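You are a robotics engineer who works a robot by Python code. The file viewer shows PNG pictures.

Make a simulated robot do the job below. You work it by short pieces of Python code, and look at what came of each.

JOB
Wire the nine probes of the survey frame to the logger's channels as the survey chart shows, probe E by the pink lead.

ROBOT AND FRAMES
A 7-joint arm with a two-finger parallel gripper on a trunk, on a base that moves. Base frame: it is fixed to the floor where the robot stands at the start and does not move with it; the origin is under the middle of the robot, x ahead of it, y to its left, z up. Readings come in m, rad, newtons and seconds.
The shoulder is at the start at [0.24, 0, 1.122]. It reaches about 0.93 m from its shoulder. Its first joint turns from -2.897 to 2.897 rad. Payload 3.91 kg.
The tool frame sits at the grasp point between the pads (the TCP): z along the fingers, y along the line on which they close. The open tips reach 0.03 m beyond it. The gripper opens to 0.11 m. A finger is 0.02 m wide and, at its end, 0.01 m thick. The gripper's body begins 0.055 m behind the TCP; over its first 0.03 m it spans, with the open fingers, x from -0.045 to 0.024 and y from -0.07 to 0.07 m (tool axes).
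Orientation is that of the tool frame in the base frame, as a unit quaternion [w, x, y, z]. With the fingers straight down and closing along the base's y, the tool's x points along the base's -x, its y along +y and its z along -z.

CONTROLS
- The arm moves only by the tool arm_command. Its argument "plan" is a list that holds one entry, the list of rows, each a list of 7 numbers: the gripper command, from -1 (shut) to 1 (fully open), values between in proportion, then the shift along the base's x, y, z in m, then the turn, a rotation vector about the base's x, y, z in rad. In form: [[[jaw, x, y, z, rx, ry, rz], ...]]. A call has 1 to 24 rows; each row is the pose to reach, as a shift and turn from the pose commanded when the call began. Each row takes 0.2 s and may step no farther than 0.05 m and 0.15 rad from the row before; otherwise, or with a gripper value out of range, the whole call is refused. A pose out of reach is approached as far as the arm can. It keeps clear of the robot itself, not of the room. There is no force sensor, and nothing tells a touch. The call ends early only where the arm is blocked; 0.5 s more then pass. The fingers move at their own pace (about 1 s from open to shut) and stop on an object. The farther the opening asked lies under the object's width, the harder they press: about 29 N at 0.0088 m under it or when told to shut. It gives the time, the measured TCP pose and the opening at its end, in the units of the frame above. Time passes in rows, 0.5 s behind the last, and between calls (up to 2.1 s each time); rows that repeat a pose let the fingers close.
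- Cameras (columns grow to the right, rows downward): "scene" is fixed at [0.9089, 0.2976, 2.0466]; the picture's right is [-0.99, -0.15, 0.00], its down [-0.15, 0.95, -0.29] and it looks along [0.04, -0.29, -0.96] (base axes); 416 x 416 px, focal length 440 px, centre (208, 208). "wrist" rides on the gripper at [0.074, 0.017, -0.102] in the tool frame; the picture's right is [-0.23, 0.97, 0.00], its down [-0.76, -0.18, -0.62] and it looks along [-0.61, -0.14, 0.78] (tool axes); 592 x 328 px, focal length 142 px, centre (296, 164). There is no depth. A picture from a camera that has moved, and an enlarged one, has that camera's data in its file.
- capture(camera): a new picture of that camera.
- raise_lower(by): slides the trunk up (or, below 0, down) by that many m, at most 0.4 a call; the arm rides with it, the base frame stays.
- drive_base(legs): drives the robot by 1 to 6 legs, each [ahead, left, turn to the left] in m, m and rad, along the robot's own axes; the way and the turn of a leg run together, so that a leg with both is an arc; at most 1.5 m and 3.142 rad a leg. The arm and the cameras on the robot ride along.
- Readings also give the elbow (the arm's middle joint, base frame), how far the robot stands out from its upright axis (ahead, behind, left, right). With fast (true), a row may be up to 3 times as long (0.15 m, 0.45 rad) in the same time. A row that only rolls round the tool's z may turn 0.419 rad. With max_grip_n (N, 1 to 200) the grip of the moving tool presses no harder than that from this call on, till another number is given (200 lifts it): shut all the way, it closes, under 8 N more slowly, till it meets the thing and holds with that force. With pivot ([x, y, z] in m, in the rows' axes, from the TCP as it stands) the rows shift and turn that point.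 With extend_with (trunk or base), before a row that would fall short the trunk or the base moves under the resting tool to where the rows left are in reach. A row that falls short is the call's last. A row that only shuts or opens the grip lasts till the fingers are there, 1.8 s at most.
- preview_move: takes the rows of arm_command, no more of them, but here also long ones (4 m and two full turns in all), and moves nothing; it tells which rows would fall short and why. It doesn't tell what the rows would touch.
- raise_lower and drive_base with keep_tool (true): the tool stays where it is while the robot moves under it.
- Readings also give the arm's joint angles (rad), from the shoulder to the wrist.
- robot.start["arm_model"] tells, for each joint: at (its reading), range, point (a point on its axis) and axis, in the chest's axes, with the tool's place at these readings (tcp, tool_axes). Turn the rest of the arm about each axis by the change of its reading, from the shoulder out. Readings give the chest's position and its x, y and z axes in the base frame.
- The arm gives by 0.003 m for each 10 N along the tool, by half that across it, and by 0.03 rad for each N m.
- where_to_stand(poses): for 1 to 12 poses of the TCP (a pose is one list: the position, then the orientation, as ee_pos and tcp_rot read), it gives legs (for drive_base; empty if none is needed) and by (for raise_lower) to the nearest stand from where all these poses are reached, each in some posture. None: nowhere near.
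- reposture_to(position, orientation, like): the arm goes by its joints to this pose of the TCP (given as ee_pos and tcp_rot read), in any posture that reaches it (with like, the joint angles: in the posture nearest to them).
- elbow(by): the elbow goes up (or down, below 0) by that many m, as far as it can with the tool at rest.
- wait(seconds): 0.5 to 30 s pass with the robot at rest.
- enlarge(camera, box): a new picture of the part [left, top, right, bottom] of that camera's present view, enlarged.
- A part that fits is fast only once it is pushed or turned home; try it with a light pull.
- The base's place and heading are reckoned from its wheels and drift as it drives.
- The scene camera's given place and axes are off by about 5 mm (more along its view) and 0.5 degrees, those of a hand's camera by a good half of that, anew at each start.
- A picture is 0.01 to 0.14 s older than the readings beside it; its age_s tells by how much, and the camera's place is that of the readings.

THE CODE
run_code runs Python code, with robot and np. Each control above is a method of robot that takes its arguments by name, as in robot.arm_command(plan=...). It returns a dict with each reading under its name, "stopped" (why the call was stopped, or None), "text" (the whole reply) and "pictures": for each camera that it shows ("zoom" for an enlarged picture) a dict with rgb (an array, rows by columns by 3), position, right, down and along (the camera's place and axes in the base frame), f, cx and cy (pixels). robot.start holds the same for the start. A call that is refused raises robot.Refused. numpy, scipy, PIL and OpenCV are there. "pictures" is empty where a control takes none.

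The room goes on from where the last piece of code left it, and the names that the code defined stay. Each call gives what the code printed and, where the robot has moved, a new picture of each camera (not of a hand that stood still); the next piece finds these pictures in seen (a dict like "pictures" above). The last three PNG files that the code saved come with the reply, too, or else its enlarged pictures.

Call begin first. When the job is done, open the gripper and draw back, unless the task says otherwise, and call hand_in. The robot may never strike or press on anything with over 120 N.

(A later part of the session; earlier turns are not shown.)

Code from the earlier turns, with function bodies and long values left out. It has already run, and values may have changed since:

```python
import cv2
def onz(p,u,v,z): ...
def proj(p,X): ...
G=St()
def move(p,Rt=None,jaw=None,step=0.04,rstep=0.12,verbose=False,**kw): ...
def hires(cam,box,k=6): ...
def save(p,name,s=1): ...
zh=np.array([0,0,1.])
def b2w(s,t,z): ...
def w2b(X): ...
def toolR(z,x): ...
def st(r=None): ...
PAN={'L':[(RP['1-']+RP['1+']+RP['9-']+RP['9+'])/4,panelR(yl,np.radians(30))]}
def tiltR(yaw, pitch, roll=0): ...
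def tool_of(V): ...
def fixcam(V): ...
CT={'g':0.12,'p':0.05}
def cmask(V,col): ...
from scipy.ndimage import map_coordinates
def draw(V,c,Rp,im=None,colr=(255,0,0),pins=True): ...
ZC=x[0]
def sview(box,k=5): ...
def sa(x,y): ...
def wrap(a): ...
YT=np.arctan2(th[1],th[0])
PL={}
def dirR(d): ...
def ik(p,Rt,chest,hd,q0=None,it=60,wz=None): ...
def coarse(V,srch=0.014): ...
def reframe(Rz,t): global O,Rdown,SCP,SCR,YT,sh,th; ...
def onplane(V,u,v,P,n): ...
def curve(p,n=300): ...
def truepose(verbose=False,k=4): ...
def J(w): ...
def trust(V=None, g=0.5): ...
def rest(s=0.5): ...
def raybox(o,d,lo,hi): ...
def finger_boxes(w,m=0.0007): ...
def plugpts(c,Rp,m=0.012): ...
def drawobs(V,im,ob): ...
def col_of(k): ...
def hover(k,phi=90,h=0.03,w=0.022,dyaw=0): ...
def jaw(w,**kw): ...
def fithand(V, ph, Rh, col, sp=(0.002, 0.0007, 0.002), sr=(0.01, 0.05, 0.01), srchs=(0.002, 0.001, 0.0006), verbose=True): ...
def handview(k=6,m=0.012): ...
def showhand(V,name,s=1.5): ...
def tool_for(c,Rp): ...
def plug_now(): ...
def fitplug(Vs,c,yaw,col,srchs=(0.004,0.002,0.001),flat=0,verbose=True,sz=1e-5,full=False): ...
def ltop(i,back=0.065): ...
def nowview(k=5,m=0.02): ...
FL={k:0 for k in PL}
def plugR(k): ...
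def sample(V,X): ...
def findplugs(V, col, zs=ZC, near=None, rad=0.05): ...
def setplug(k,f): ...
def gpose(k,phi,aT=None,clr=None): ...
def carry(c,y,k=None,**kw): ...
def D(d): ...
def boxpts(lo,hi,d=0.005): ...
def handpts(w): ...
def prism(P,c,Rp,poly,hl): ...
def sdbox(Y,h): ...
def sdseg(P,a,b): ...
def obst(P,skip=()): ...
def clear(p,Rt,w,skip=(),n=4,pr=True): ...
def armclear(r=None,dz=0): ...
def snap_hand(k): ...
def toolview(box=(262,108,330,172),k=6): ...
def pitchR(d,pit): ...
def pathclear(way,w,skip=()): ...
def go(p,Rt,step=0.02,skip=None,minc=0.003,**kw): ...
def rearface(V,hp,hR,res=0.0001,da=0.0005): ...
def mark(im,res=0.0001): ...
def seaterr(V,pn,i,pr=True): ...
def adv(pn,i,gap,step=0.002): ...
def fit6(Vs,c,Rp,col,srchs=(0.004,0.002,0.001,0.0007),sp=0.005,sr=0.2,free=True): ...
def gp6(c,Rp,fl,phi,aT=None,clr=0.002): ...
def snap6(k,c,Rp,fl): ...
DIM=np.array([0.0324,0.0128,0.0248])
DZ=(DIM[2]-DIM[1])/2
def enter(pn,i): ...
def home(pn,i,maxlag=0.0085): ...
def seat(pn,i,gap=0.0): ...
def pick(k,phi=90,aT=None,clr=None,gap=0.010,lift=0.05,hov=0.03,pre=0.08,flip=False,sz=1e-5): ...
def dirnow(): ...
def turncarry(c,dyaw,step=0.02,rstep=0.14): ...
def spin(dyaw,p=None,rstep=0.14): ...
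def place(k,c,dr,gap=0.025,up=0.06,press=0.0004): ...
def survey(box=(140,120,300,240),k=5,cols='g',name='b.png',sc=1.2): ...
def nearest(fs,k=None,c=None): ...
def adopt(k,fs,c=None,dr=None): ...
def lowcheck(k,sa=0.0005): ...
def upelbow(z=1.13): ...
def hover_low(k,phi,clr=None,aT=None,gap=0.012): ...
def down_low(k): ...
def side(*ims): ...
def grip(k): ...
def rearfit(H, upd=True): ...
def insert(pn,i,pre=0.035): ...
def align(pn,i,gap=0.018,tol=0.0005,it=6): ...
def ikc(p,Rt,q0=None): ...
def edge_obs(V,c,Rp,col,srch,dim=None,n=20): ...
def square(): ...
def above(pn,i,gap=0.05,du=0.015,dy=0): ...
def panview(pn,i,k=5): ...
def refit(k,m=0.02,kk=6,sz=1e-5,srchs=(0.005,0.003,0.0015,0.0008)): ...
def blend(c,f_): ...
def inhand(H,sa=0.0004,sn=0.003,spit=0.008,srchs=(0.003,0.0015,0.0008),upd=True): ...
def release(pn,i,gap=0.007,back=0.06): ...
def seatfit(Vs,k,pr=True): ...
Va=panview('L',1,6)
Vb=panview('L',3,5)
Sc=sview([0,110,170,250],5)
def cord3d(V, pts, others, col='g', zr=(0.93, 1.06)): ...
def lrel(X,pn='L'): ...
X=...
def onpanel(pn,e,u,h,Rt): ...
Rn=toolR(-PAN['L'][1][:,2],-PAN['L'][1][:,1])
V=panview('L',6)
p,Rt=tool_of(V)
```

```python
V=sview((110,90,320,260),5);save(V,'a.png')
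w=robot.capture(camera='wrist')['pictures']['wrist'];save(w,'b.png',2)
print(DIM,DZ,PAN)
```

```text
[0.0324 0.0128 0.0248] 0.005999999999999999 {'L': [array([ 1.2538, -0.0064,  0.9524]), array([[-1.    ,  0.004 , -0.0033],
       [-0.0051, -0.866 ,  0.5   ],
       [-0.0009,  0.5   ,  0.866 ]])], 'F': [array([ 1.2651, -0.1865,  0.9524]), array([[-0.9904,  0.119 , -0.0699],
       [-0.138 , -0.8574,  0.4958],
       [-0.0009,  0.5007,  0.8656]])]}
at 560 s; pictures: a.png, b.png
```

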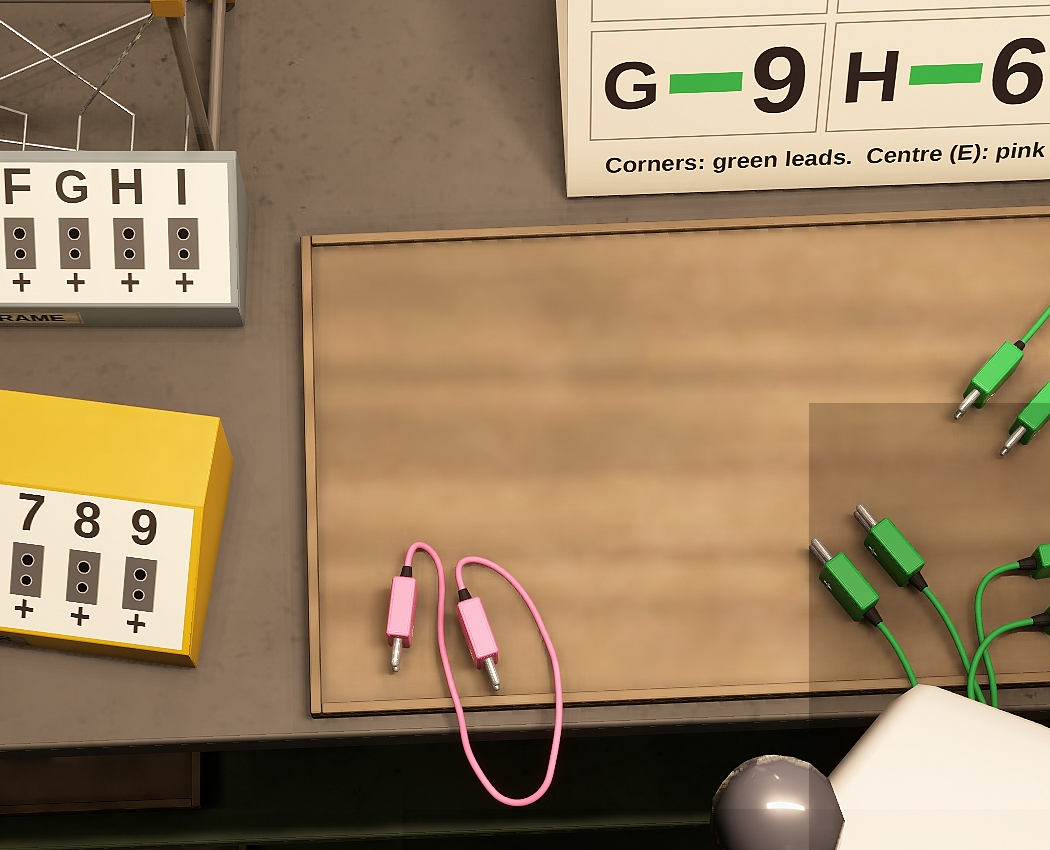

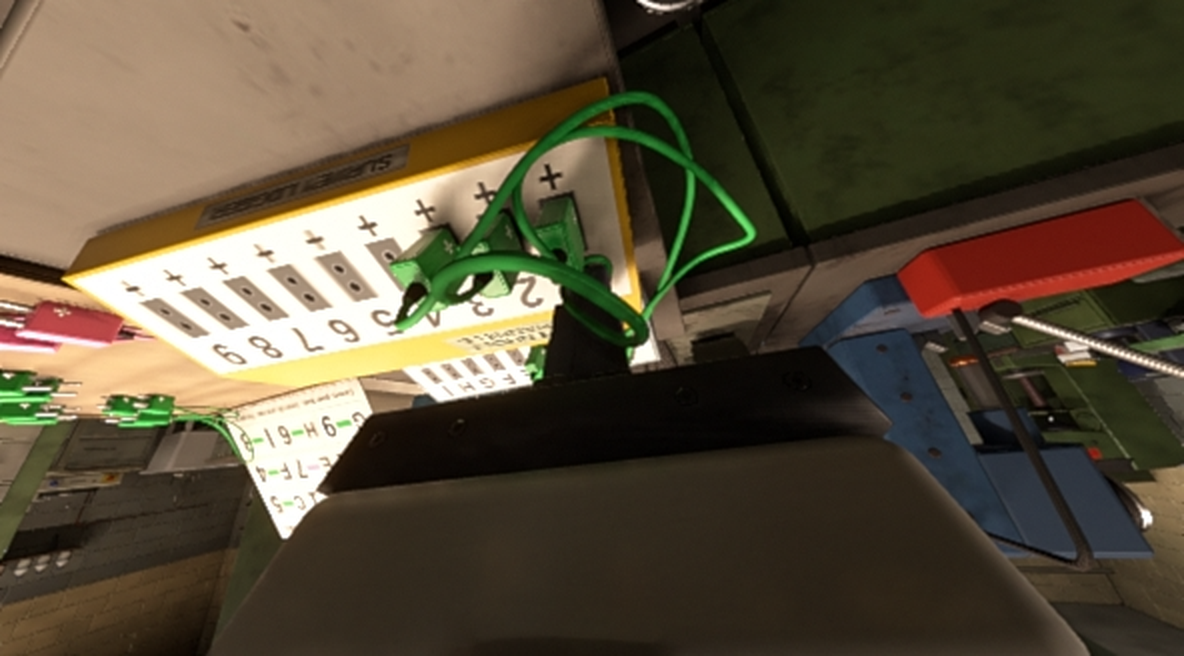

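```python
V=sview((20,90,200,260),5);save(V,'a.png')
```

```text
at 560 s; pictures: a.png
```

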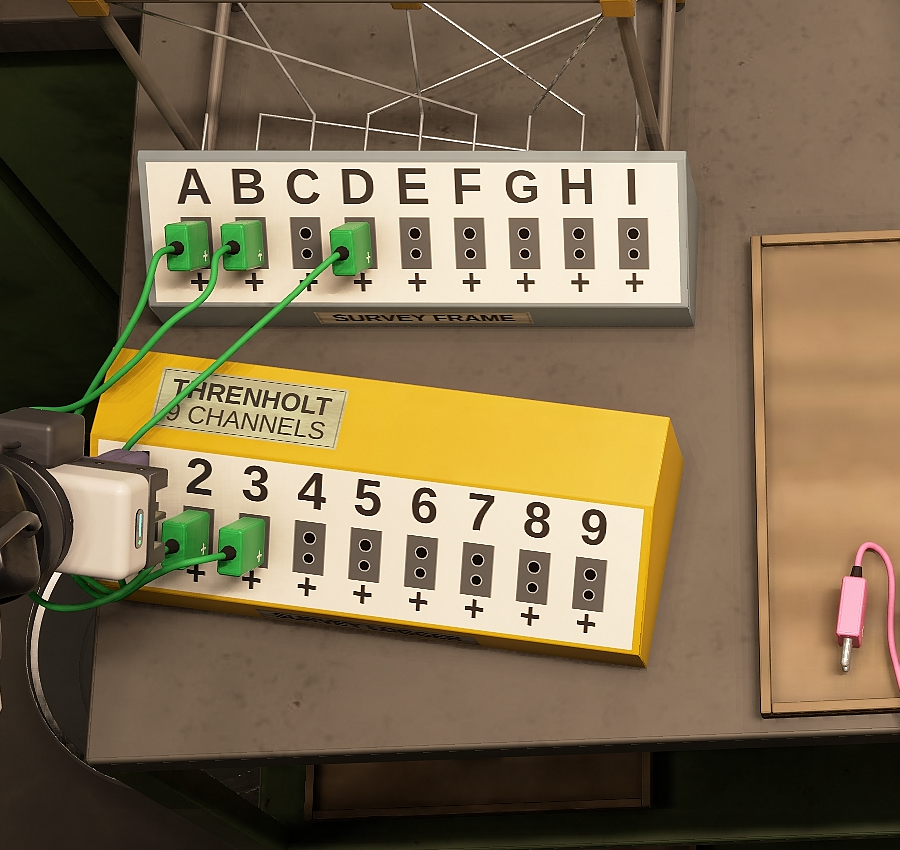

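```python
go(onpanel('L',0.6,0.029,0.004,Rn),Rn,step=0.004,skip=(),minc=0.001)
go(onpanel('L',0.6,0.031,0.035,Rn),Rn,step=0.006,skip=(),minc=0.001);rest()
w=robot.capture(camera='wrist')['pictures']['wrist'];save(w,'b.png',2)
V=sview((0,110,180,260),5);save(V,'a.png')
```

```text
path clear 3.6 ('finger', 'logger')
  path clear 6.3 ('finger', '2b')
at 564 s; pictures: scene, wrist, b.png, a.png
```

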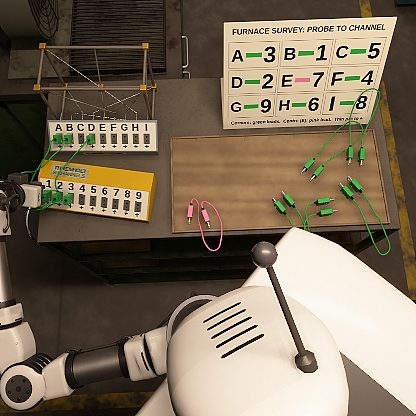

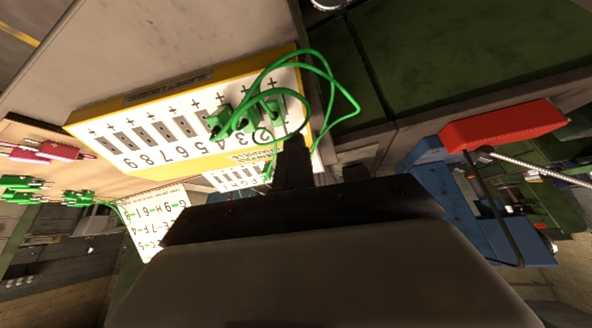

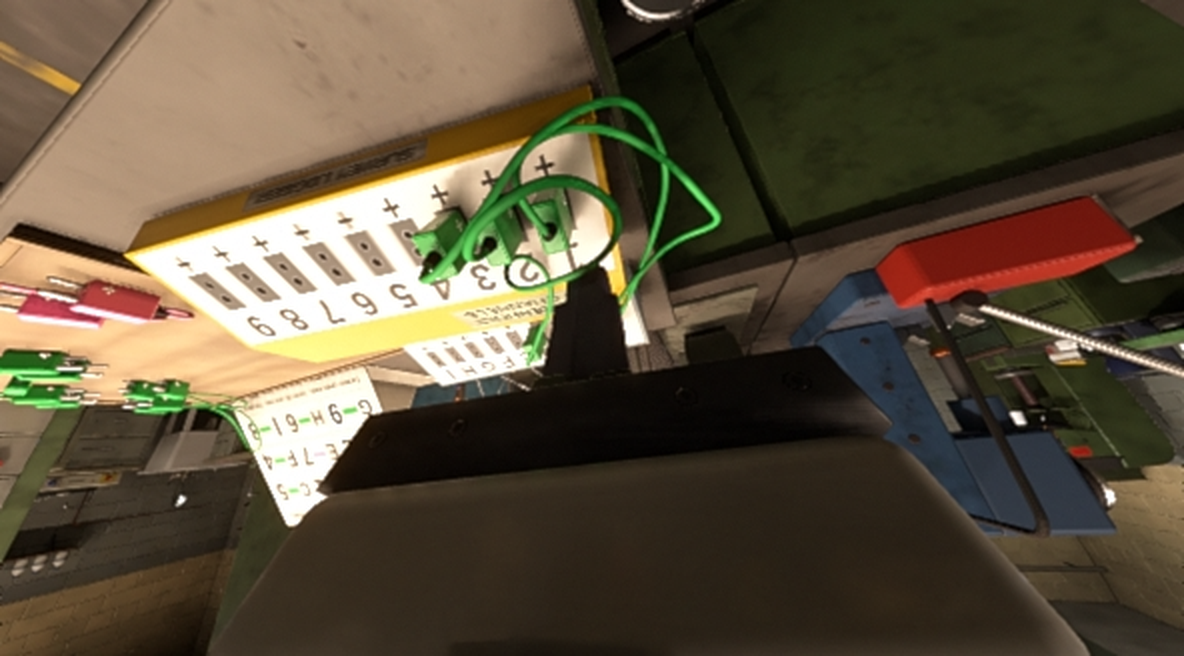

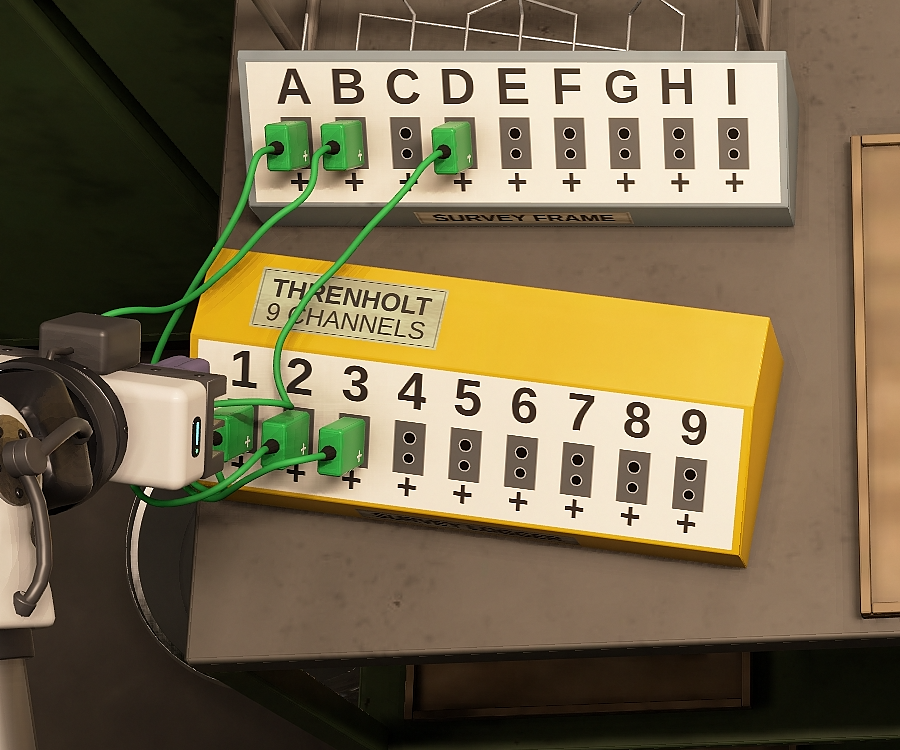

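```python
go(onpanel('L',0.6,0.04,0.08,Rn),Rn,step=0.01,skip=(),minc=0.001)
go(onpanel('L',0.8,0.06,0.14,Rn),Rn,step=0.02,skip=(),minc=0.001);rest()
w=robot.capture(camera='wrist')['pictures']['wrist'];save(w,'c.png',2)
move(b2w(0.74,0.14,1.15),tiltR(0,0),step=0.03)
move(b2w(0.62,0.12,1.10),tiltR(0,0),step=0.03);rest();trust();st()
V=sview((0,110,180,260),5);save(V,'a.png')
V=sview((160,70,416,270),4);save(V,'b.png')
```

```text
path clear 14.9 ('finger', '2b')
  path clear 59.2 ('finger', '2b')
tcp b [0.6214 0.1196 1.1   ] elbow b [ 0.8487 -0.1624  1.292 ] q [-0.578, 1.897, 1.367, 2.114, -1.955, -1.566, -0.768] w 0.0003 chest z 1.1697
at 570 s; pictures: scene, wrist, c.png, a.png, b.png
```

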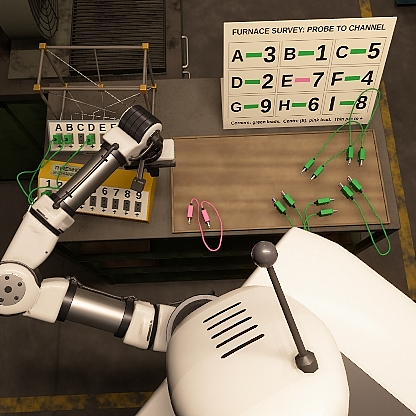

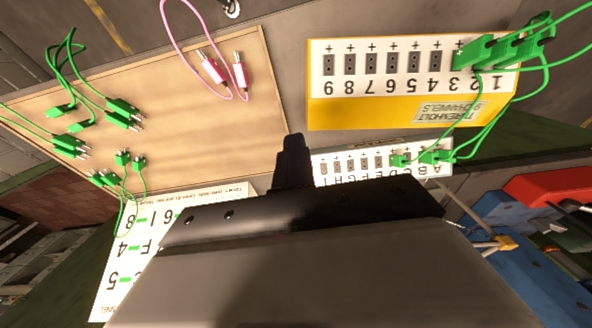

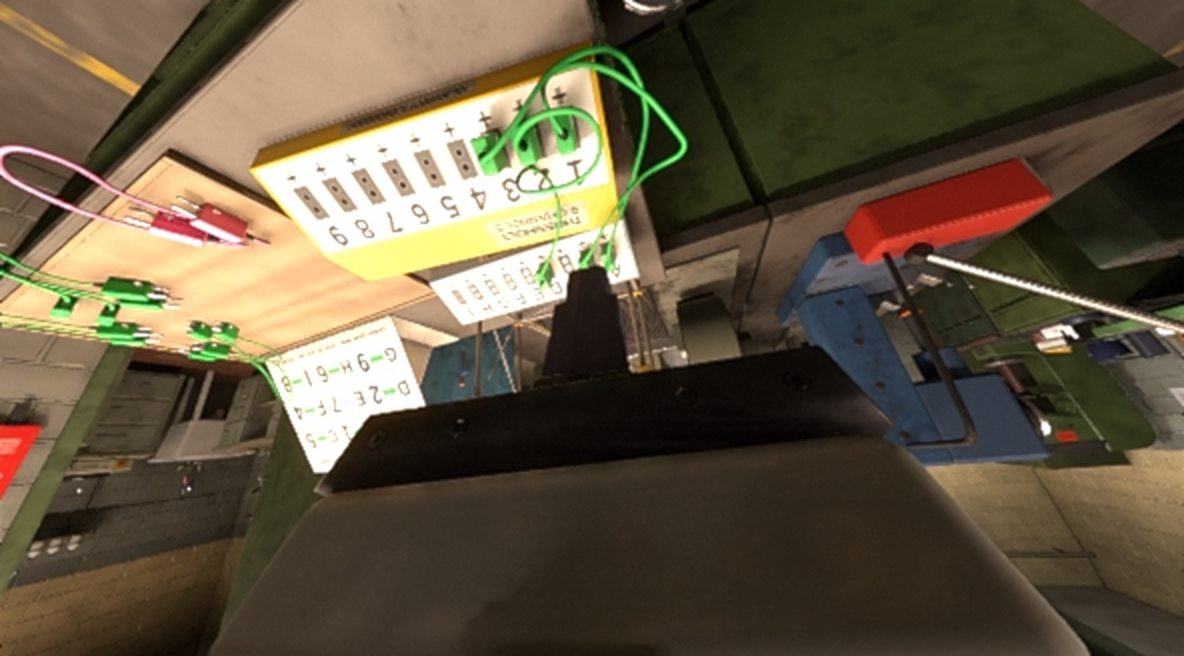

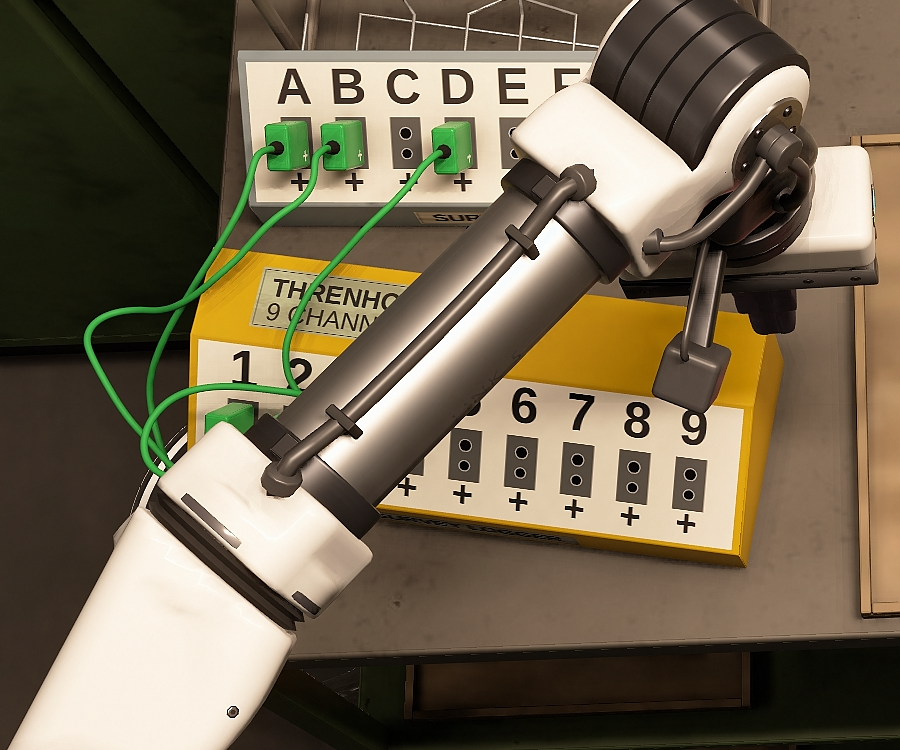

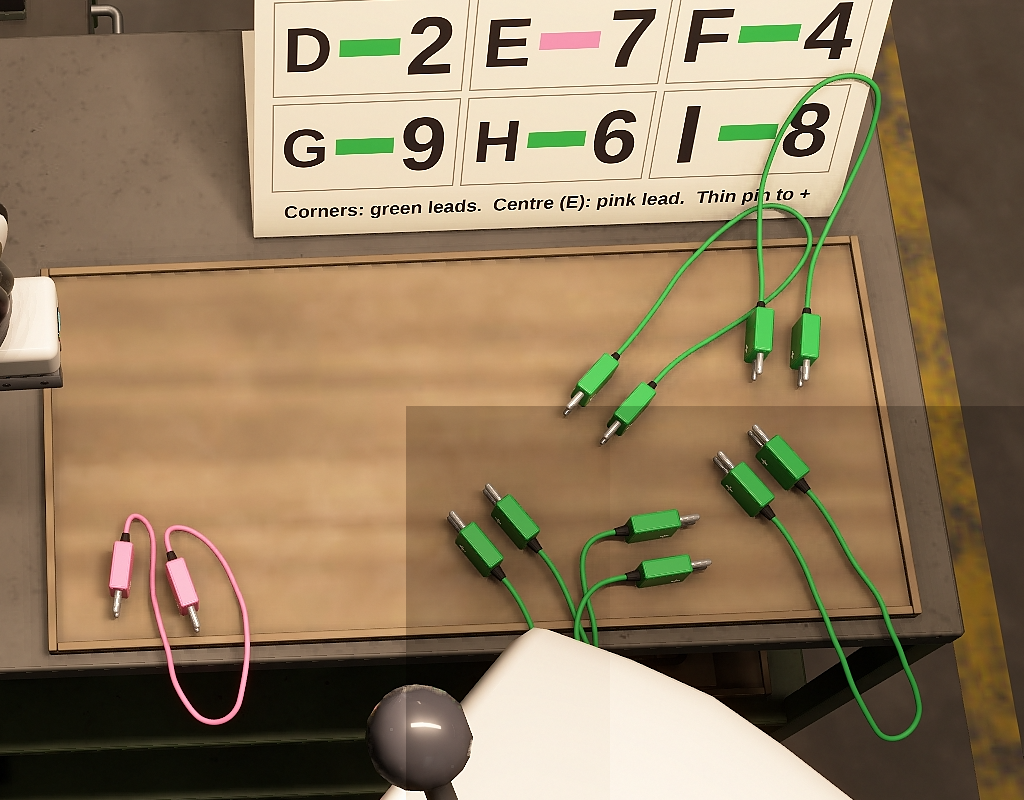

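```python
for k in ('8a','7a'):
    p,Rt=gpose(k,34,None,0.005);print(k,w2b(p));clear(p,Rt,0.024,(k,));
    try: print(ikc(p,Rt))
    except Exception as e: print('ikc',e)
move(b2w(0.40,0.08,1.10),tiltR(0,0),step=0.03)
move(b2w(0.26,0.05,1.05),tiltR(0,0),step=0.03);rest();trust();st()
V=hires('wrist',(180,0,420,150),5);save(V,'a.png')
```

```text
8a [0.295  0.0431 0.9433]
  clear [(3.1, 'finger', '8b'), (5.3, 'finger', 'tray'), (11.0, 'finger', 'bench'), (23.3, 'finger', 'rim')]
   ik [ 0.91  1.81  2.04  2.24 -1.24 -2.01 -2.91] 0.0001 [0.45 0.09 1.24]
None
7a [0.1092 0.0745 0.9433]
  clear [(3.3, 'finger', '7b'), (5.3, 'finger', 'tray'), (11.0, 'finger', 'bench'), (17.0, 'finger', '9a')]
   ik [ 1.31  1.76  2.06  1.59 -1.28 -1.94 -2.62] 0.0001 [0.32 0.04 1.22]
None
tcp b [0.2605 0.0501 1.0496] elbow b [0.6214 0.0691 1.2807] q [0.41, 1.881, 1.506, 2.117, -1.868, -1.463, -1.719] w 0.0003 chest z 1.1707
at 574 s; pictures: scene, wrist, a.png
```

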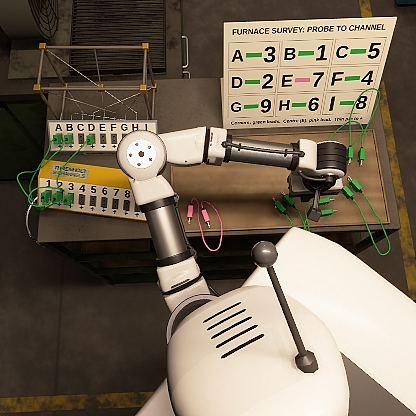

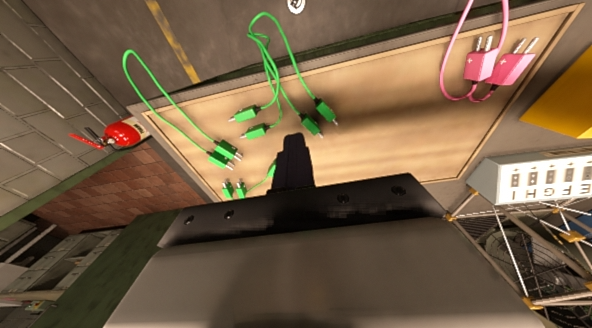

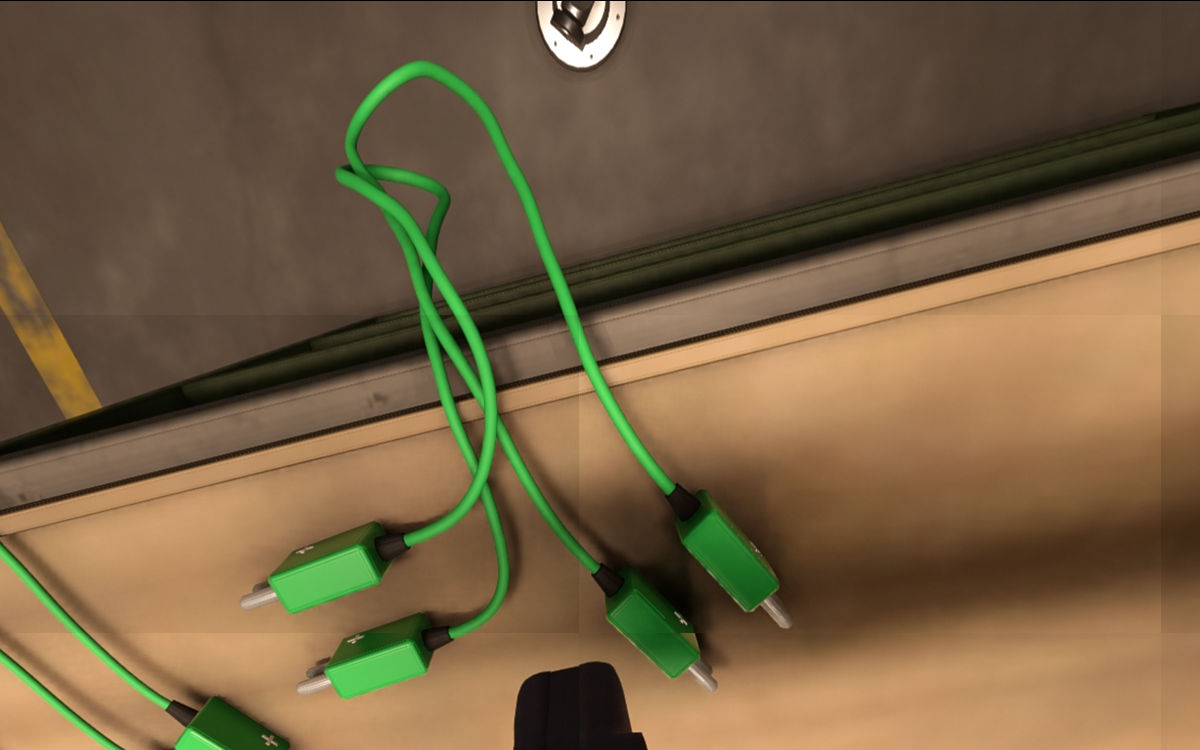

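```python
V1=hires('wrist',(235,5,305,115),6)
move(b2w(0.32,0.0,1.02),tiltR(0,0),step=0.03);rest();trust();st()
w=robot.capture(camera='wrist')['pictures']['wrist']
uv=proj(w,np.array([b2w(0.22,0.05,0.92),b2w(0.2,-0.10,0.89),b2w(0.26,-0.08,0.89)]));print(uv)
V2=hires('wrist',(160,0,300,150),6)
save(V1,'a.png',1.5);save(V2,'b.png',1.1)
```

```text
tcp b [ 0.3205 -0.0012  1.0214] elbow b [0.675  0.0488 1.2793] q [0.239, 1.874, 1.504, 2.381, -1.827, -1.395, -1.806] w 0.0003 chest z 1.1704
[[246.9784 157.1608]
 [188.9402  55.9365]
 [238.1907  61.4538]]
at 576 s; pictures: scene, wrist, a.png, b.png
```

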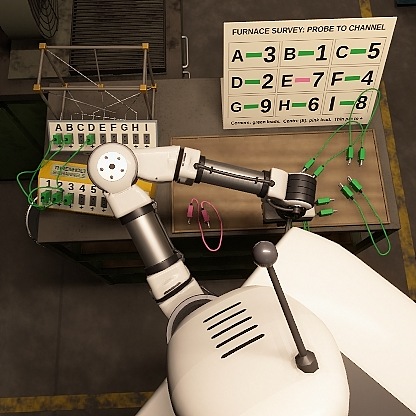

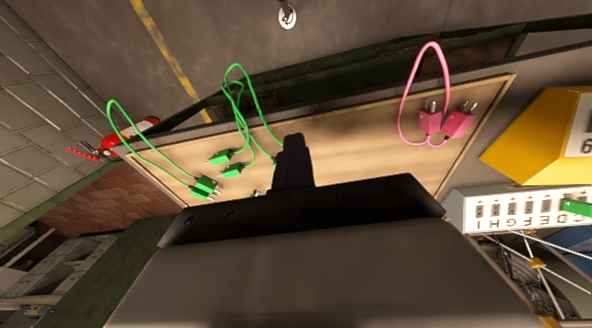

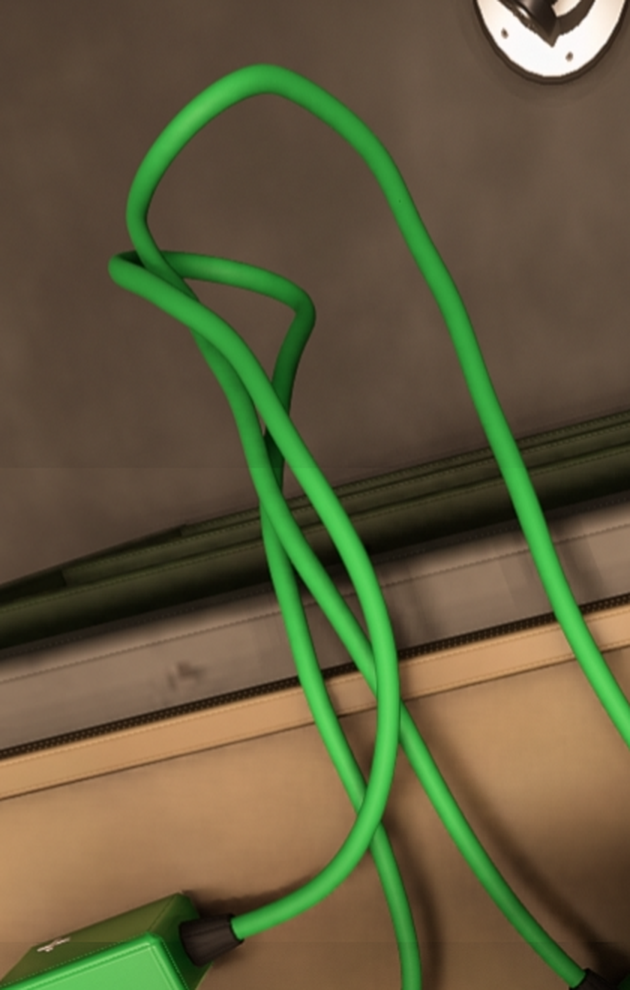

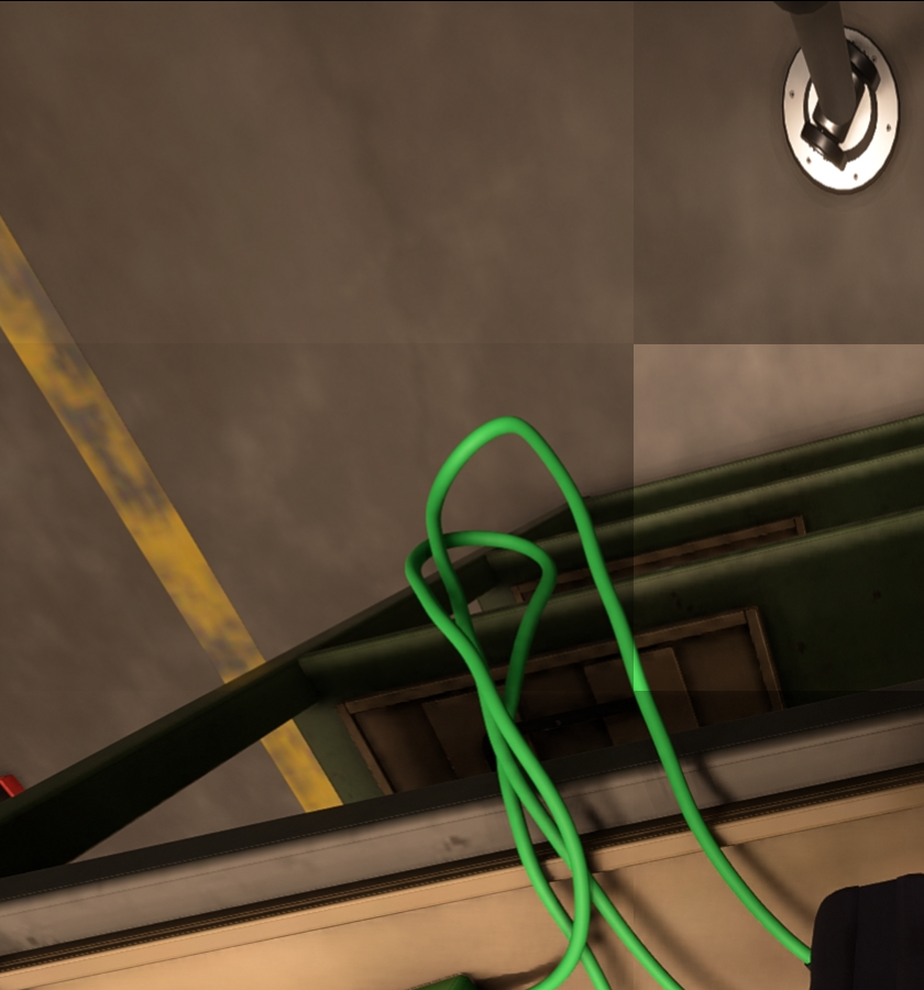

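```python
V=pick('8a',90,lift=0.03);save(V['im'],'c.png')
c,Rp=plug_now()
carry(b2w(0.39,0.08,ZC+0.03),YT+np.radians(33) if False else D(33),step=0.012);rest()
S=sview((230,140,400,280),5);save(S,'a.png')
w=hires('wrist',(130,0,400,200),4);save(w,'b.png')
```

```text
clear [(3.8, 'finger', '8b'), (4.1, 'finger', 'tray'), (9.8, 'finger', 'bench')]
plug [0.3048 0.0578 0.9252] dir 33.1 n 34 inl 34 med 0.12
  refit d [-0.6 -1.3 -0. ] 0.1
  width 0.0117
at 586 s; pictures: scene, wrist, c.png, a.png, b.png
```

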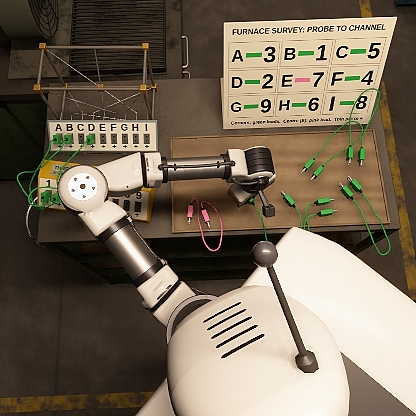

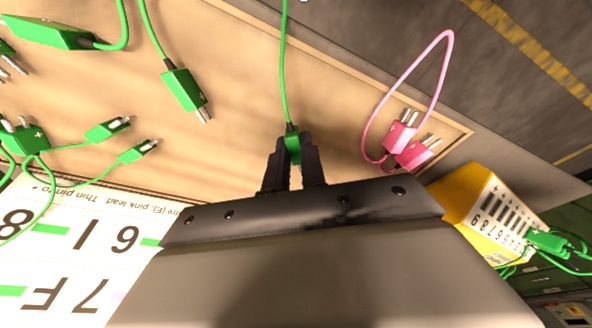

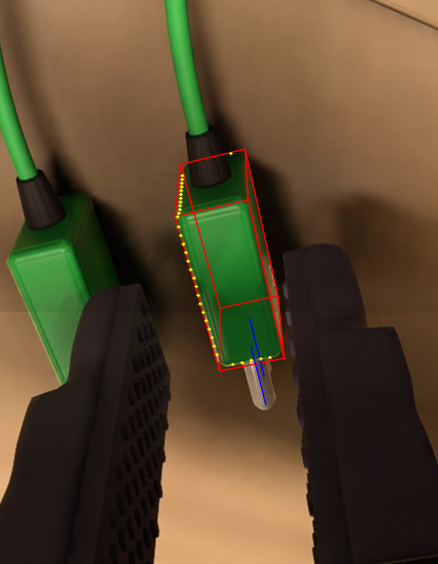

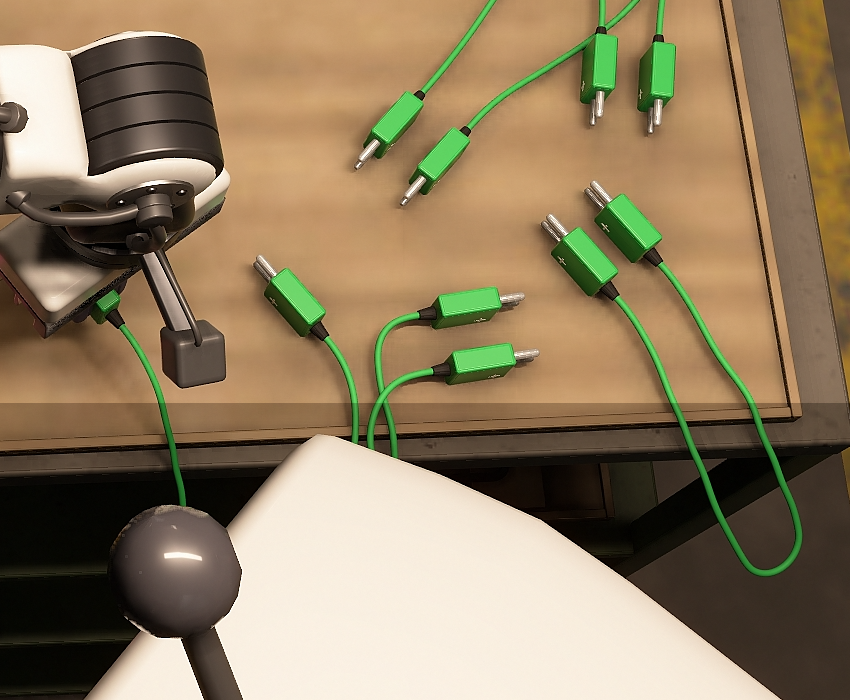

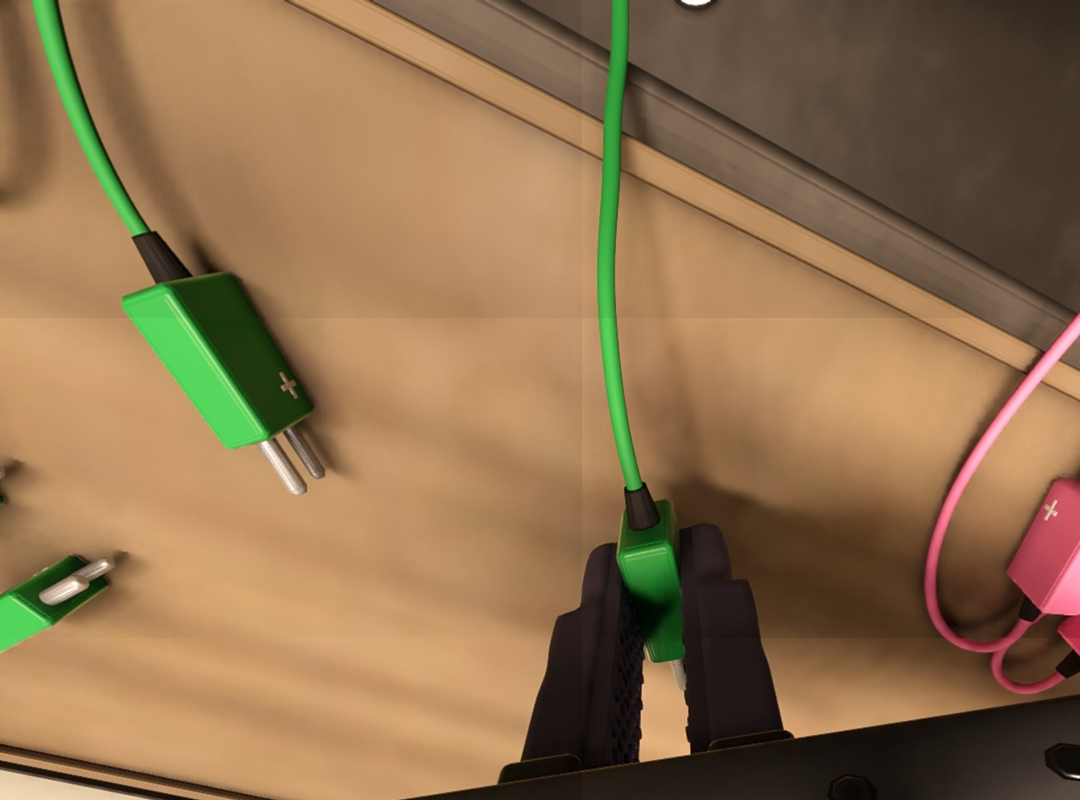

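```python
carry(b2w(0.44,0.15,ZC+0.03),D(36),step=0.015)
carry(b2w(0.505,0.185,ZC+0.02),D(38),step=0.012)
V=place('8a',b2w(0.505,0.185,ZC),38,gap=0.02,up=0.10);save(V['im'],'c.png')
fs=survey((200,140,400,280),5)
```

```text
plug [0.5044 0.1838 0.9251] dir 38.0 n 34 inl 34 med 0.04
  refit d [-0.6 -1.2  0. ] 0.0
  found [0.0941 0.2028 0.9251] dir 169 flat 0 inl 42 iou 0.8 [194.  96.]
  found [0.0631 0.1954 0.9251] dir 168 flat 0 inl 56 iou 0.82 [153.  72.]
  found [0.2126 0.1764 0.9251] dir 136 flat 0 inl 61 iou 0.75 [198.  69.]
  found [0.5051 0.1848 0.9251] dir -142 flat 0 inl 36 iou 0.7 [96.  0.]
  found [0.1868 0.1576 0.9251] dir 135 flat 0 inl 40 iou 0.76 [250. 186.]
  found [0.0932 0.108  0.9251] dir 34 flat 0 inl 64 iou 0.94 [114. 139.]
  found [0.1197 0.0904 0.9251] dir -146 flat 0 inl 65 iou 0.92 [117.  95.]
  found [0.2594 0.0896 0.9191] dir -28 flat 1 inl 62 iou 0.93 [118. 158.]
  found [0.1879 0.0683 0.9251] dir -84 flat 0 inl 44 iou 0.76 [115. 164.]
  found [0.1846 0.0366 0.9251] dir -84 flat 0 inl 34 iou 0.7 [118. 170.]
at 597 s; pictures: scene, wrist, c.png, b.png
```

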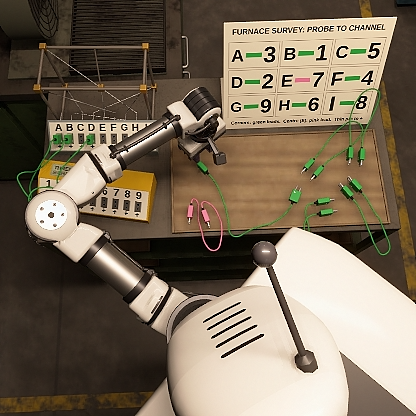

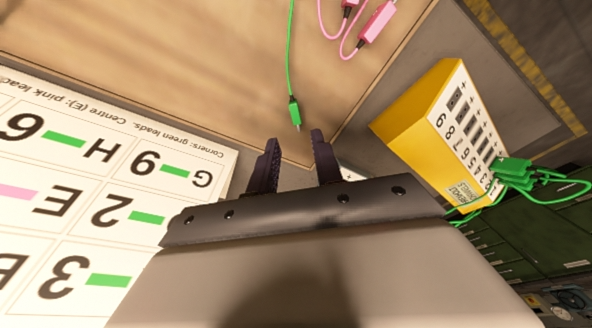

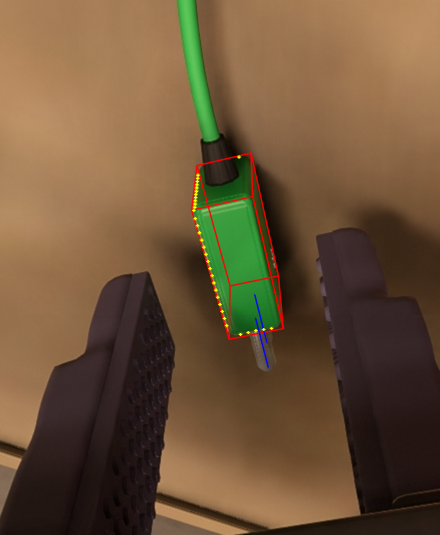

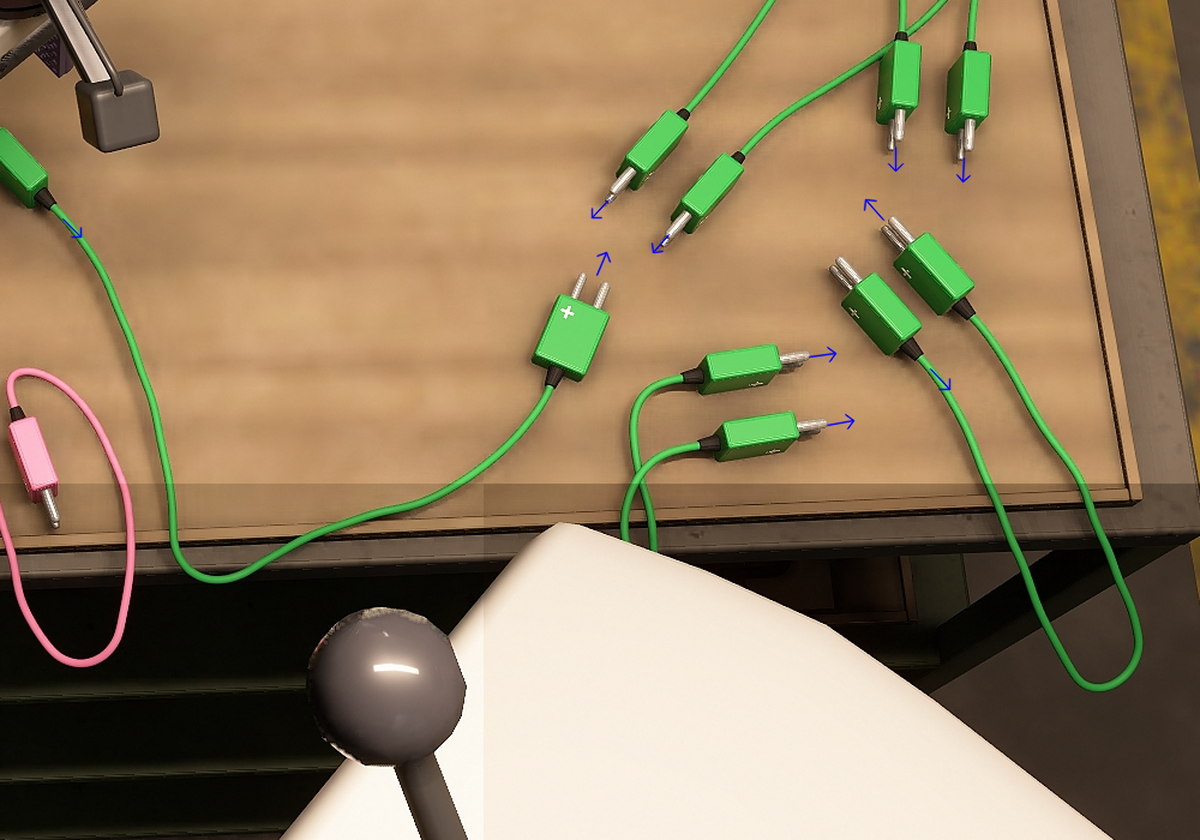

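```python
adopt('8b',fs,b2w(0.2594,0.0896,0.919),-28)
def trial(k,phi,aT,clr,pn,i,w=None):
    p,Rt=gpose(k,phi,aT,clr);hp=Rt.inv().apply(PL[k][0]-p);hR=Rt.inv()*plugR(k)
    c,Rs=seat(pn,i);R2=Rs*hR.inv();p2=c-R2.apply(hp);w=w or ((0.025 if FL[k] else 0.0125)+0.007)
    print(k,phi,pn,i+1,end='');clear(p2,R2,w,(k,));ikc(p2,R2)
for i in (3,4,5): trial('8b',37,-0.002,0.002,'L',i)
trial('8b',37,-0.002,0.002,'F',5)
for i in (2,5): trial('8a',34,None,0.005,'F',i)
```

```text
8b [0.2594 0.0896 0.9191] -28 1
8b 37 L 4  clear [(3.5, 'finger', '1b'), (12.0, 'finger', 'logger'), (18.0, 'body', '2b'), (20.3, 'finger', '4b')]
   ik [-1.01  1.52  1.61  1.6  -2.32 -1.41 -0.9 ] 0.0001 [ 0.88 -0.31  1.15]
8b 37 L 5  clear [(12.0, 'finger', 'logger'), (18.0, 'body', '4b'), (20.3, 'finger', '1b'), (29.4, 'body', '2b')]
   ik [-1.05  1.52  1.62  1.71 -2.31 -1.36 -0.95] 0.0 [ 0.88 -0.33  1.15]
8b 37 L 6  clear [(12.0, 'finger', 'logger'), (18.0, 'body', '1b'), (29.4, 'body', '4b'), (42.0, 'finger', '1b')]
   ik [-1.08  1.52  1.63  1.82 -2.3  -1.3  -1.01] 0.0 [ 0.87 -0.34  1.15]
8b 37 F 6  clear [(11.5, 'body', 'logger'), (12.0, 'finger', 'fpanel'), (20.3, 'finger', '4a'), (29.4, 'body', '2a')]
   ik [-0.64  1.51  1.6   1.48 -2.25 -1.15 -1.19] 0.0001 [ 0.87 -0.18  1.15]
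8a 34 F 3  clear [(3.6, 'finger', '4a'), (3.6, 'finger', '2a'), (4.6, 'finger', 'fpanel'), (15.4, 'flange', 'frame')]
   ik [-0.3   1.71  1.7   1.2  -1.75 -1.57 -0.01] 0.0 [ 0.82 -0.07  1.21]
8a 34 F 6  clear [(4.6, 'finger', 'fpanel'), (15.4, 'flange', 'frame'), (15.9, 'body', 'frame'), (27.3, 'finger', '4a')]
   ik [-0.29  1.73  1.68  1.43 -1.76 -1.55 -0.25] 0.0001 [ 0.82 -0.07  1.22]
at 597 s; pictures: none, as the robot has not moved
```

```python
move(G.p+zh*0.04,step=0.03)
V=hover_low('8a',34);save(V['im'],'a.png');st()
```

```text
clear [(5.2, 'finger', 'tray'), (9.4, 'cam', 'tray'), (10.9, 'finger', 'bench'), (15.1, 'cam', 'bench')]
  path clear 70.5 ('finger', '8a')
  arm clear [(93, 'rim'), (96, 'tray'), (101, 'bench')] elbow [0.7203 0.0156 1.2896]
  path clear 35.2 ('finger', 'tray')
in hand: d mm [ 0.11 -0.2   0.52] deg [-0.02  0.01 -0.4 ] n 32 inl 32
  arm clear [(96, 'rim'), (98, 'tray'), (104, 'bench')] elbow [0.7087 0.0373 1.2555]
tcp b [0.4929 0.1687 0.9753] elbow b [0.7087 0.0373 1.2555] q [0.148, 1.854, 1.969, 2.379, -0.827, -1.833, -2.426] w 0.0249 chest z 1.1712
at 602 s; pictures: scene, wrist, a.png
```

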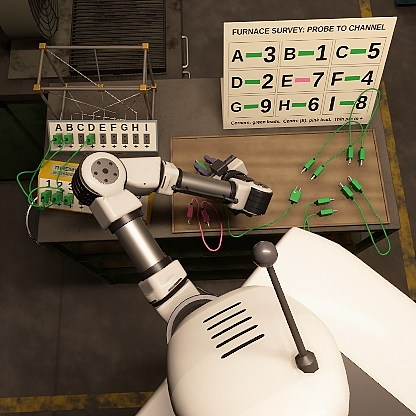

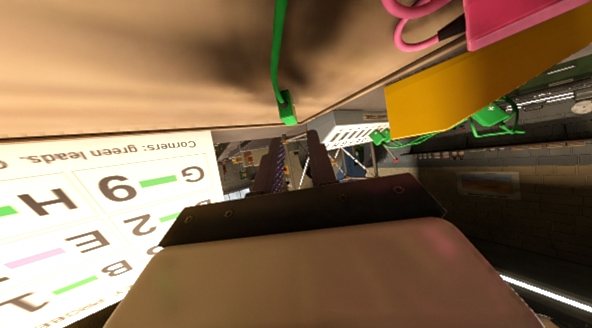

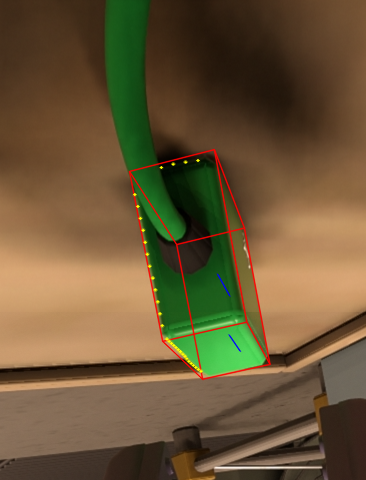

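```python
V1,V2=down_low('8a');save(side(V1['im'],V2['im']),'a.png')
grip('8a');rest()
H=toolview();top,bot,im=rearfit(H);save(side(draw(H,G.hp,G.hR),im),'b.png')
print(G.hp)
```

```text
path clear 15.2 ('finger', 'tray')
in hand: d mm [0.08 0.08 0.59] deg [-0.01  0.01 -0.12] n 14 inl 13
  path clear 5.2 ('finger', 'tray')
in hand: d mm [-0.07  0.32 -0.3 ] deg [-0.01 -0.   -0.08] n 13 inl 9
  width 0.0117
  rear face top 13.20 bottom -11.70
[0.0041 0.     0.0257]
at 609 s; pictures: scene, wrist, a.png, b.png
```

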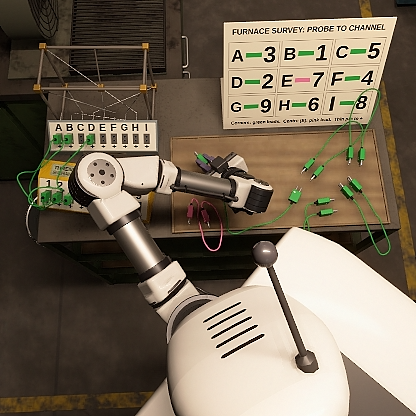

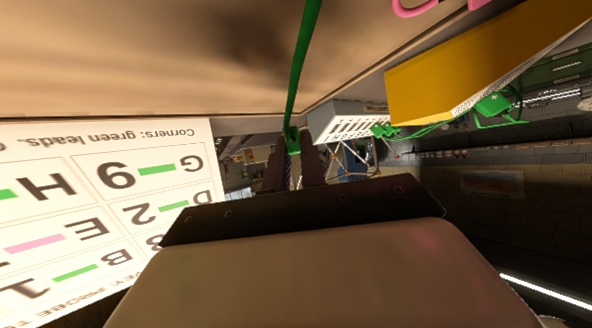

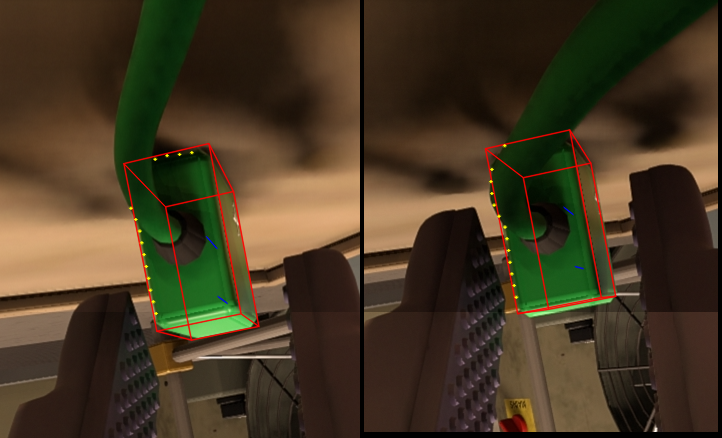

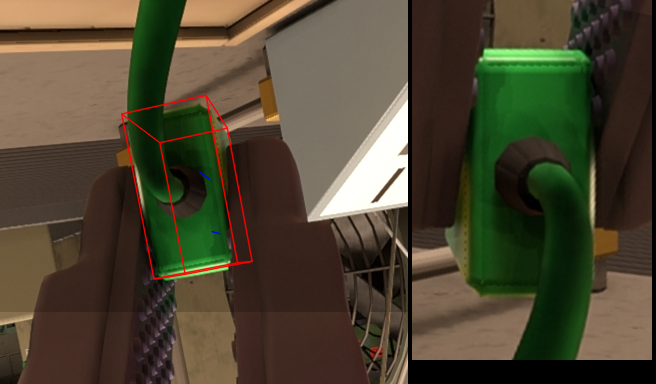

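```python
G.hp=G.hp+G.hR.apply([0,0,0.0007]);top,bot,im=rearfit(H)
c,Rs=seat('F',2,0.06);print(w2b(c))
go(*tool_for(b2w(0.52,0.21,1.04),Rs),step=0.02)
go(*tool_for(b2w(0.66,0.235,1.045),Rs),step=0.01);rest()
S=sview((100,110,340,260),4);save(S,'a.png');st()
```

```text
rear face top 12.50 bottom -12.30
[0.8354 0.2424 1.0185]
  path clear 59.3 ('finger', 'tray')
  path clear 35.2 ('body', 'frame')
tcp b [0.66   0.2397 1.0689] elbow b [ 0.8179 -0.0685  1.2512] q [-0.297, 1.796, 1.513, 1.644, -1.827, -1.67, -0.497] w 0.0117 chest z 1.1688
at 616 s; pictures: scene, wrist, a.png
```

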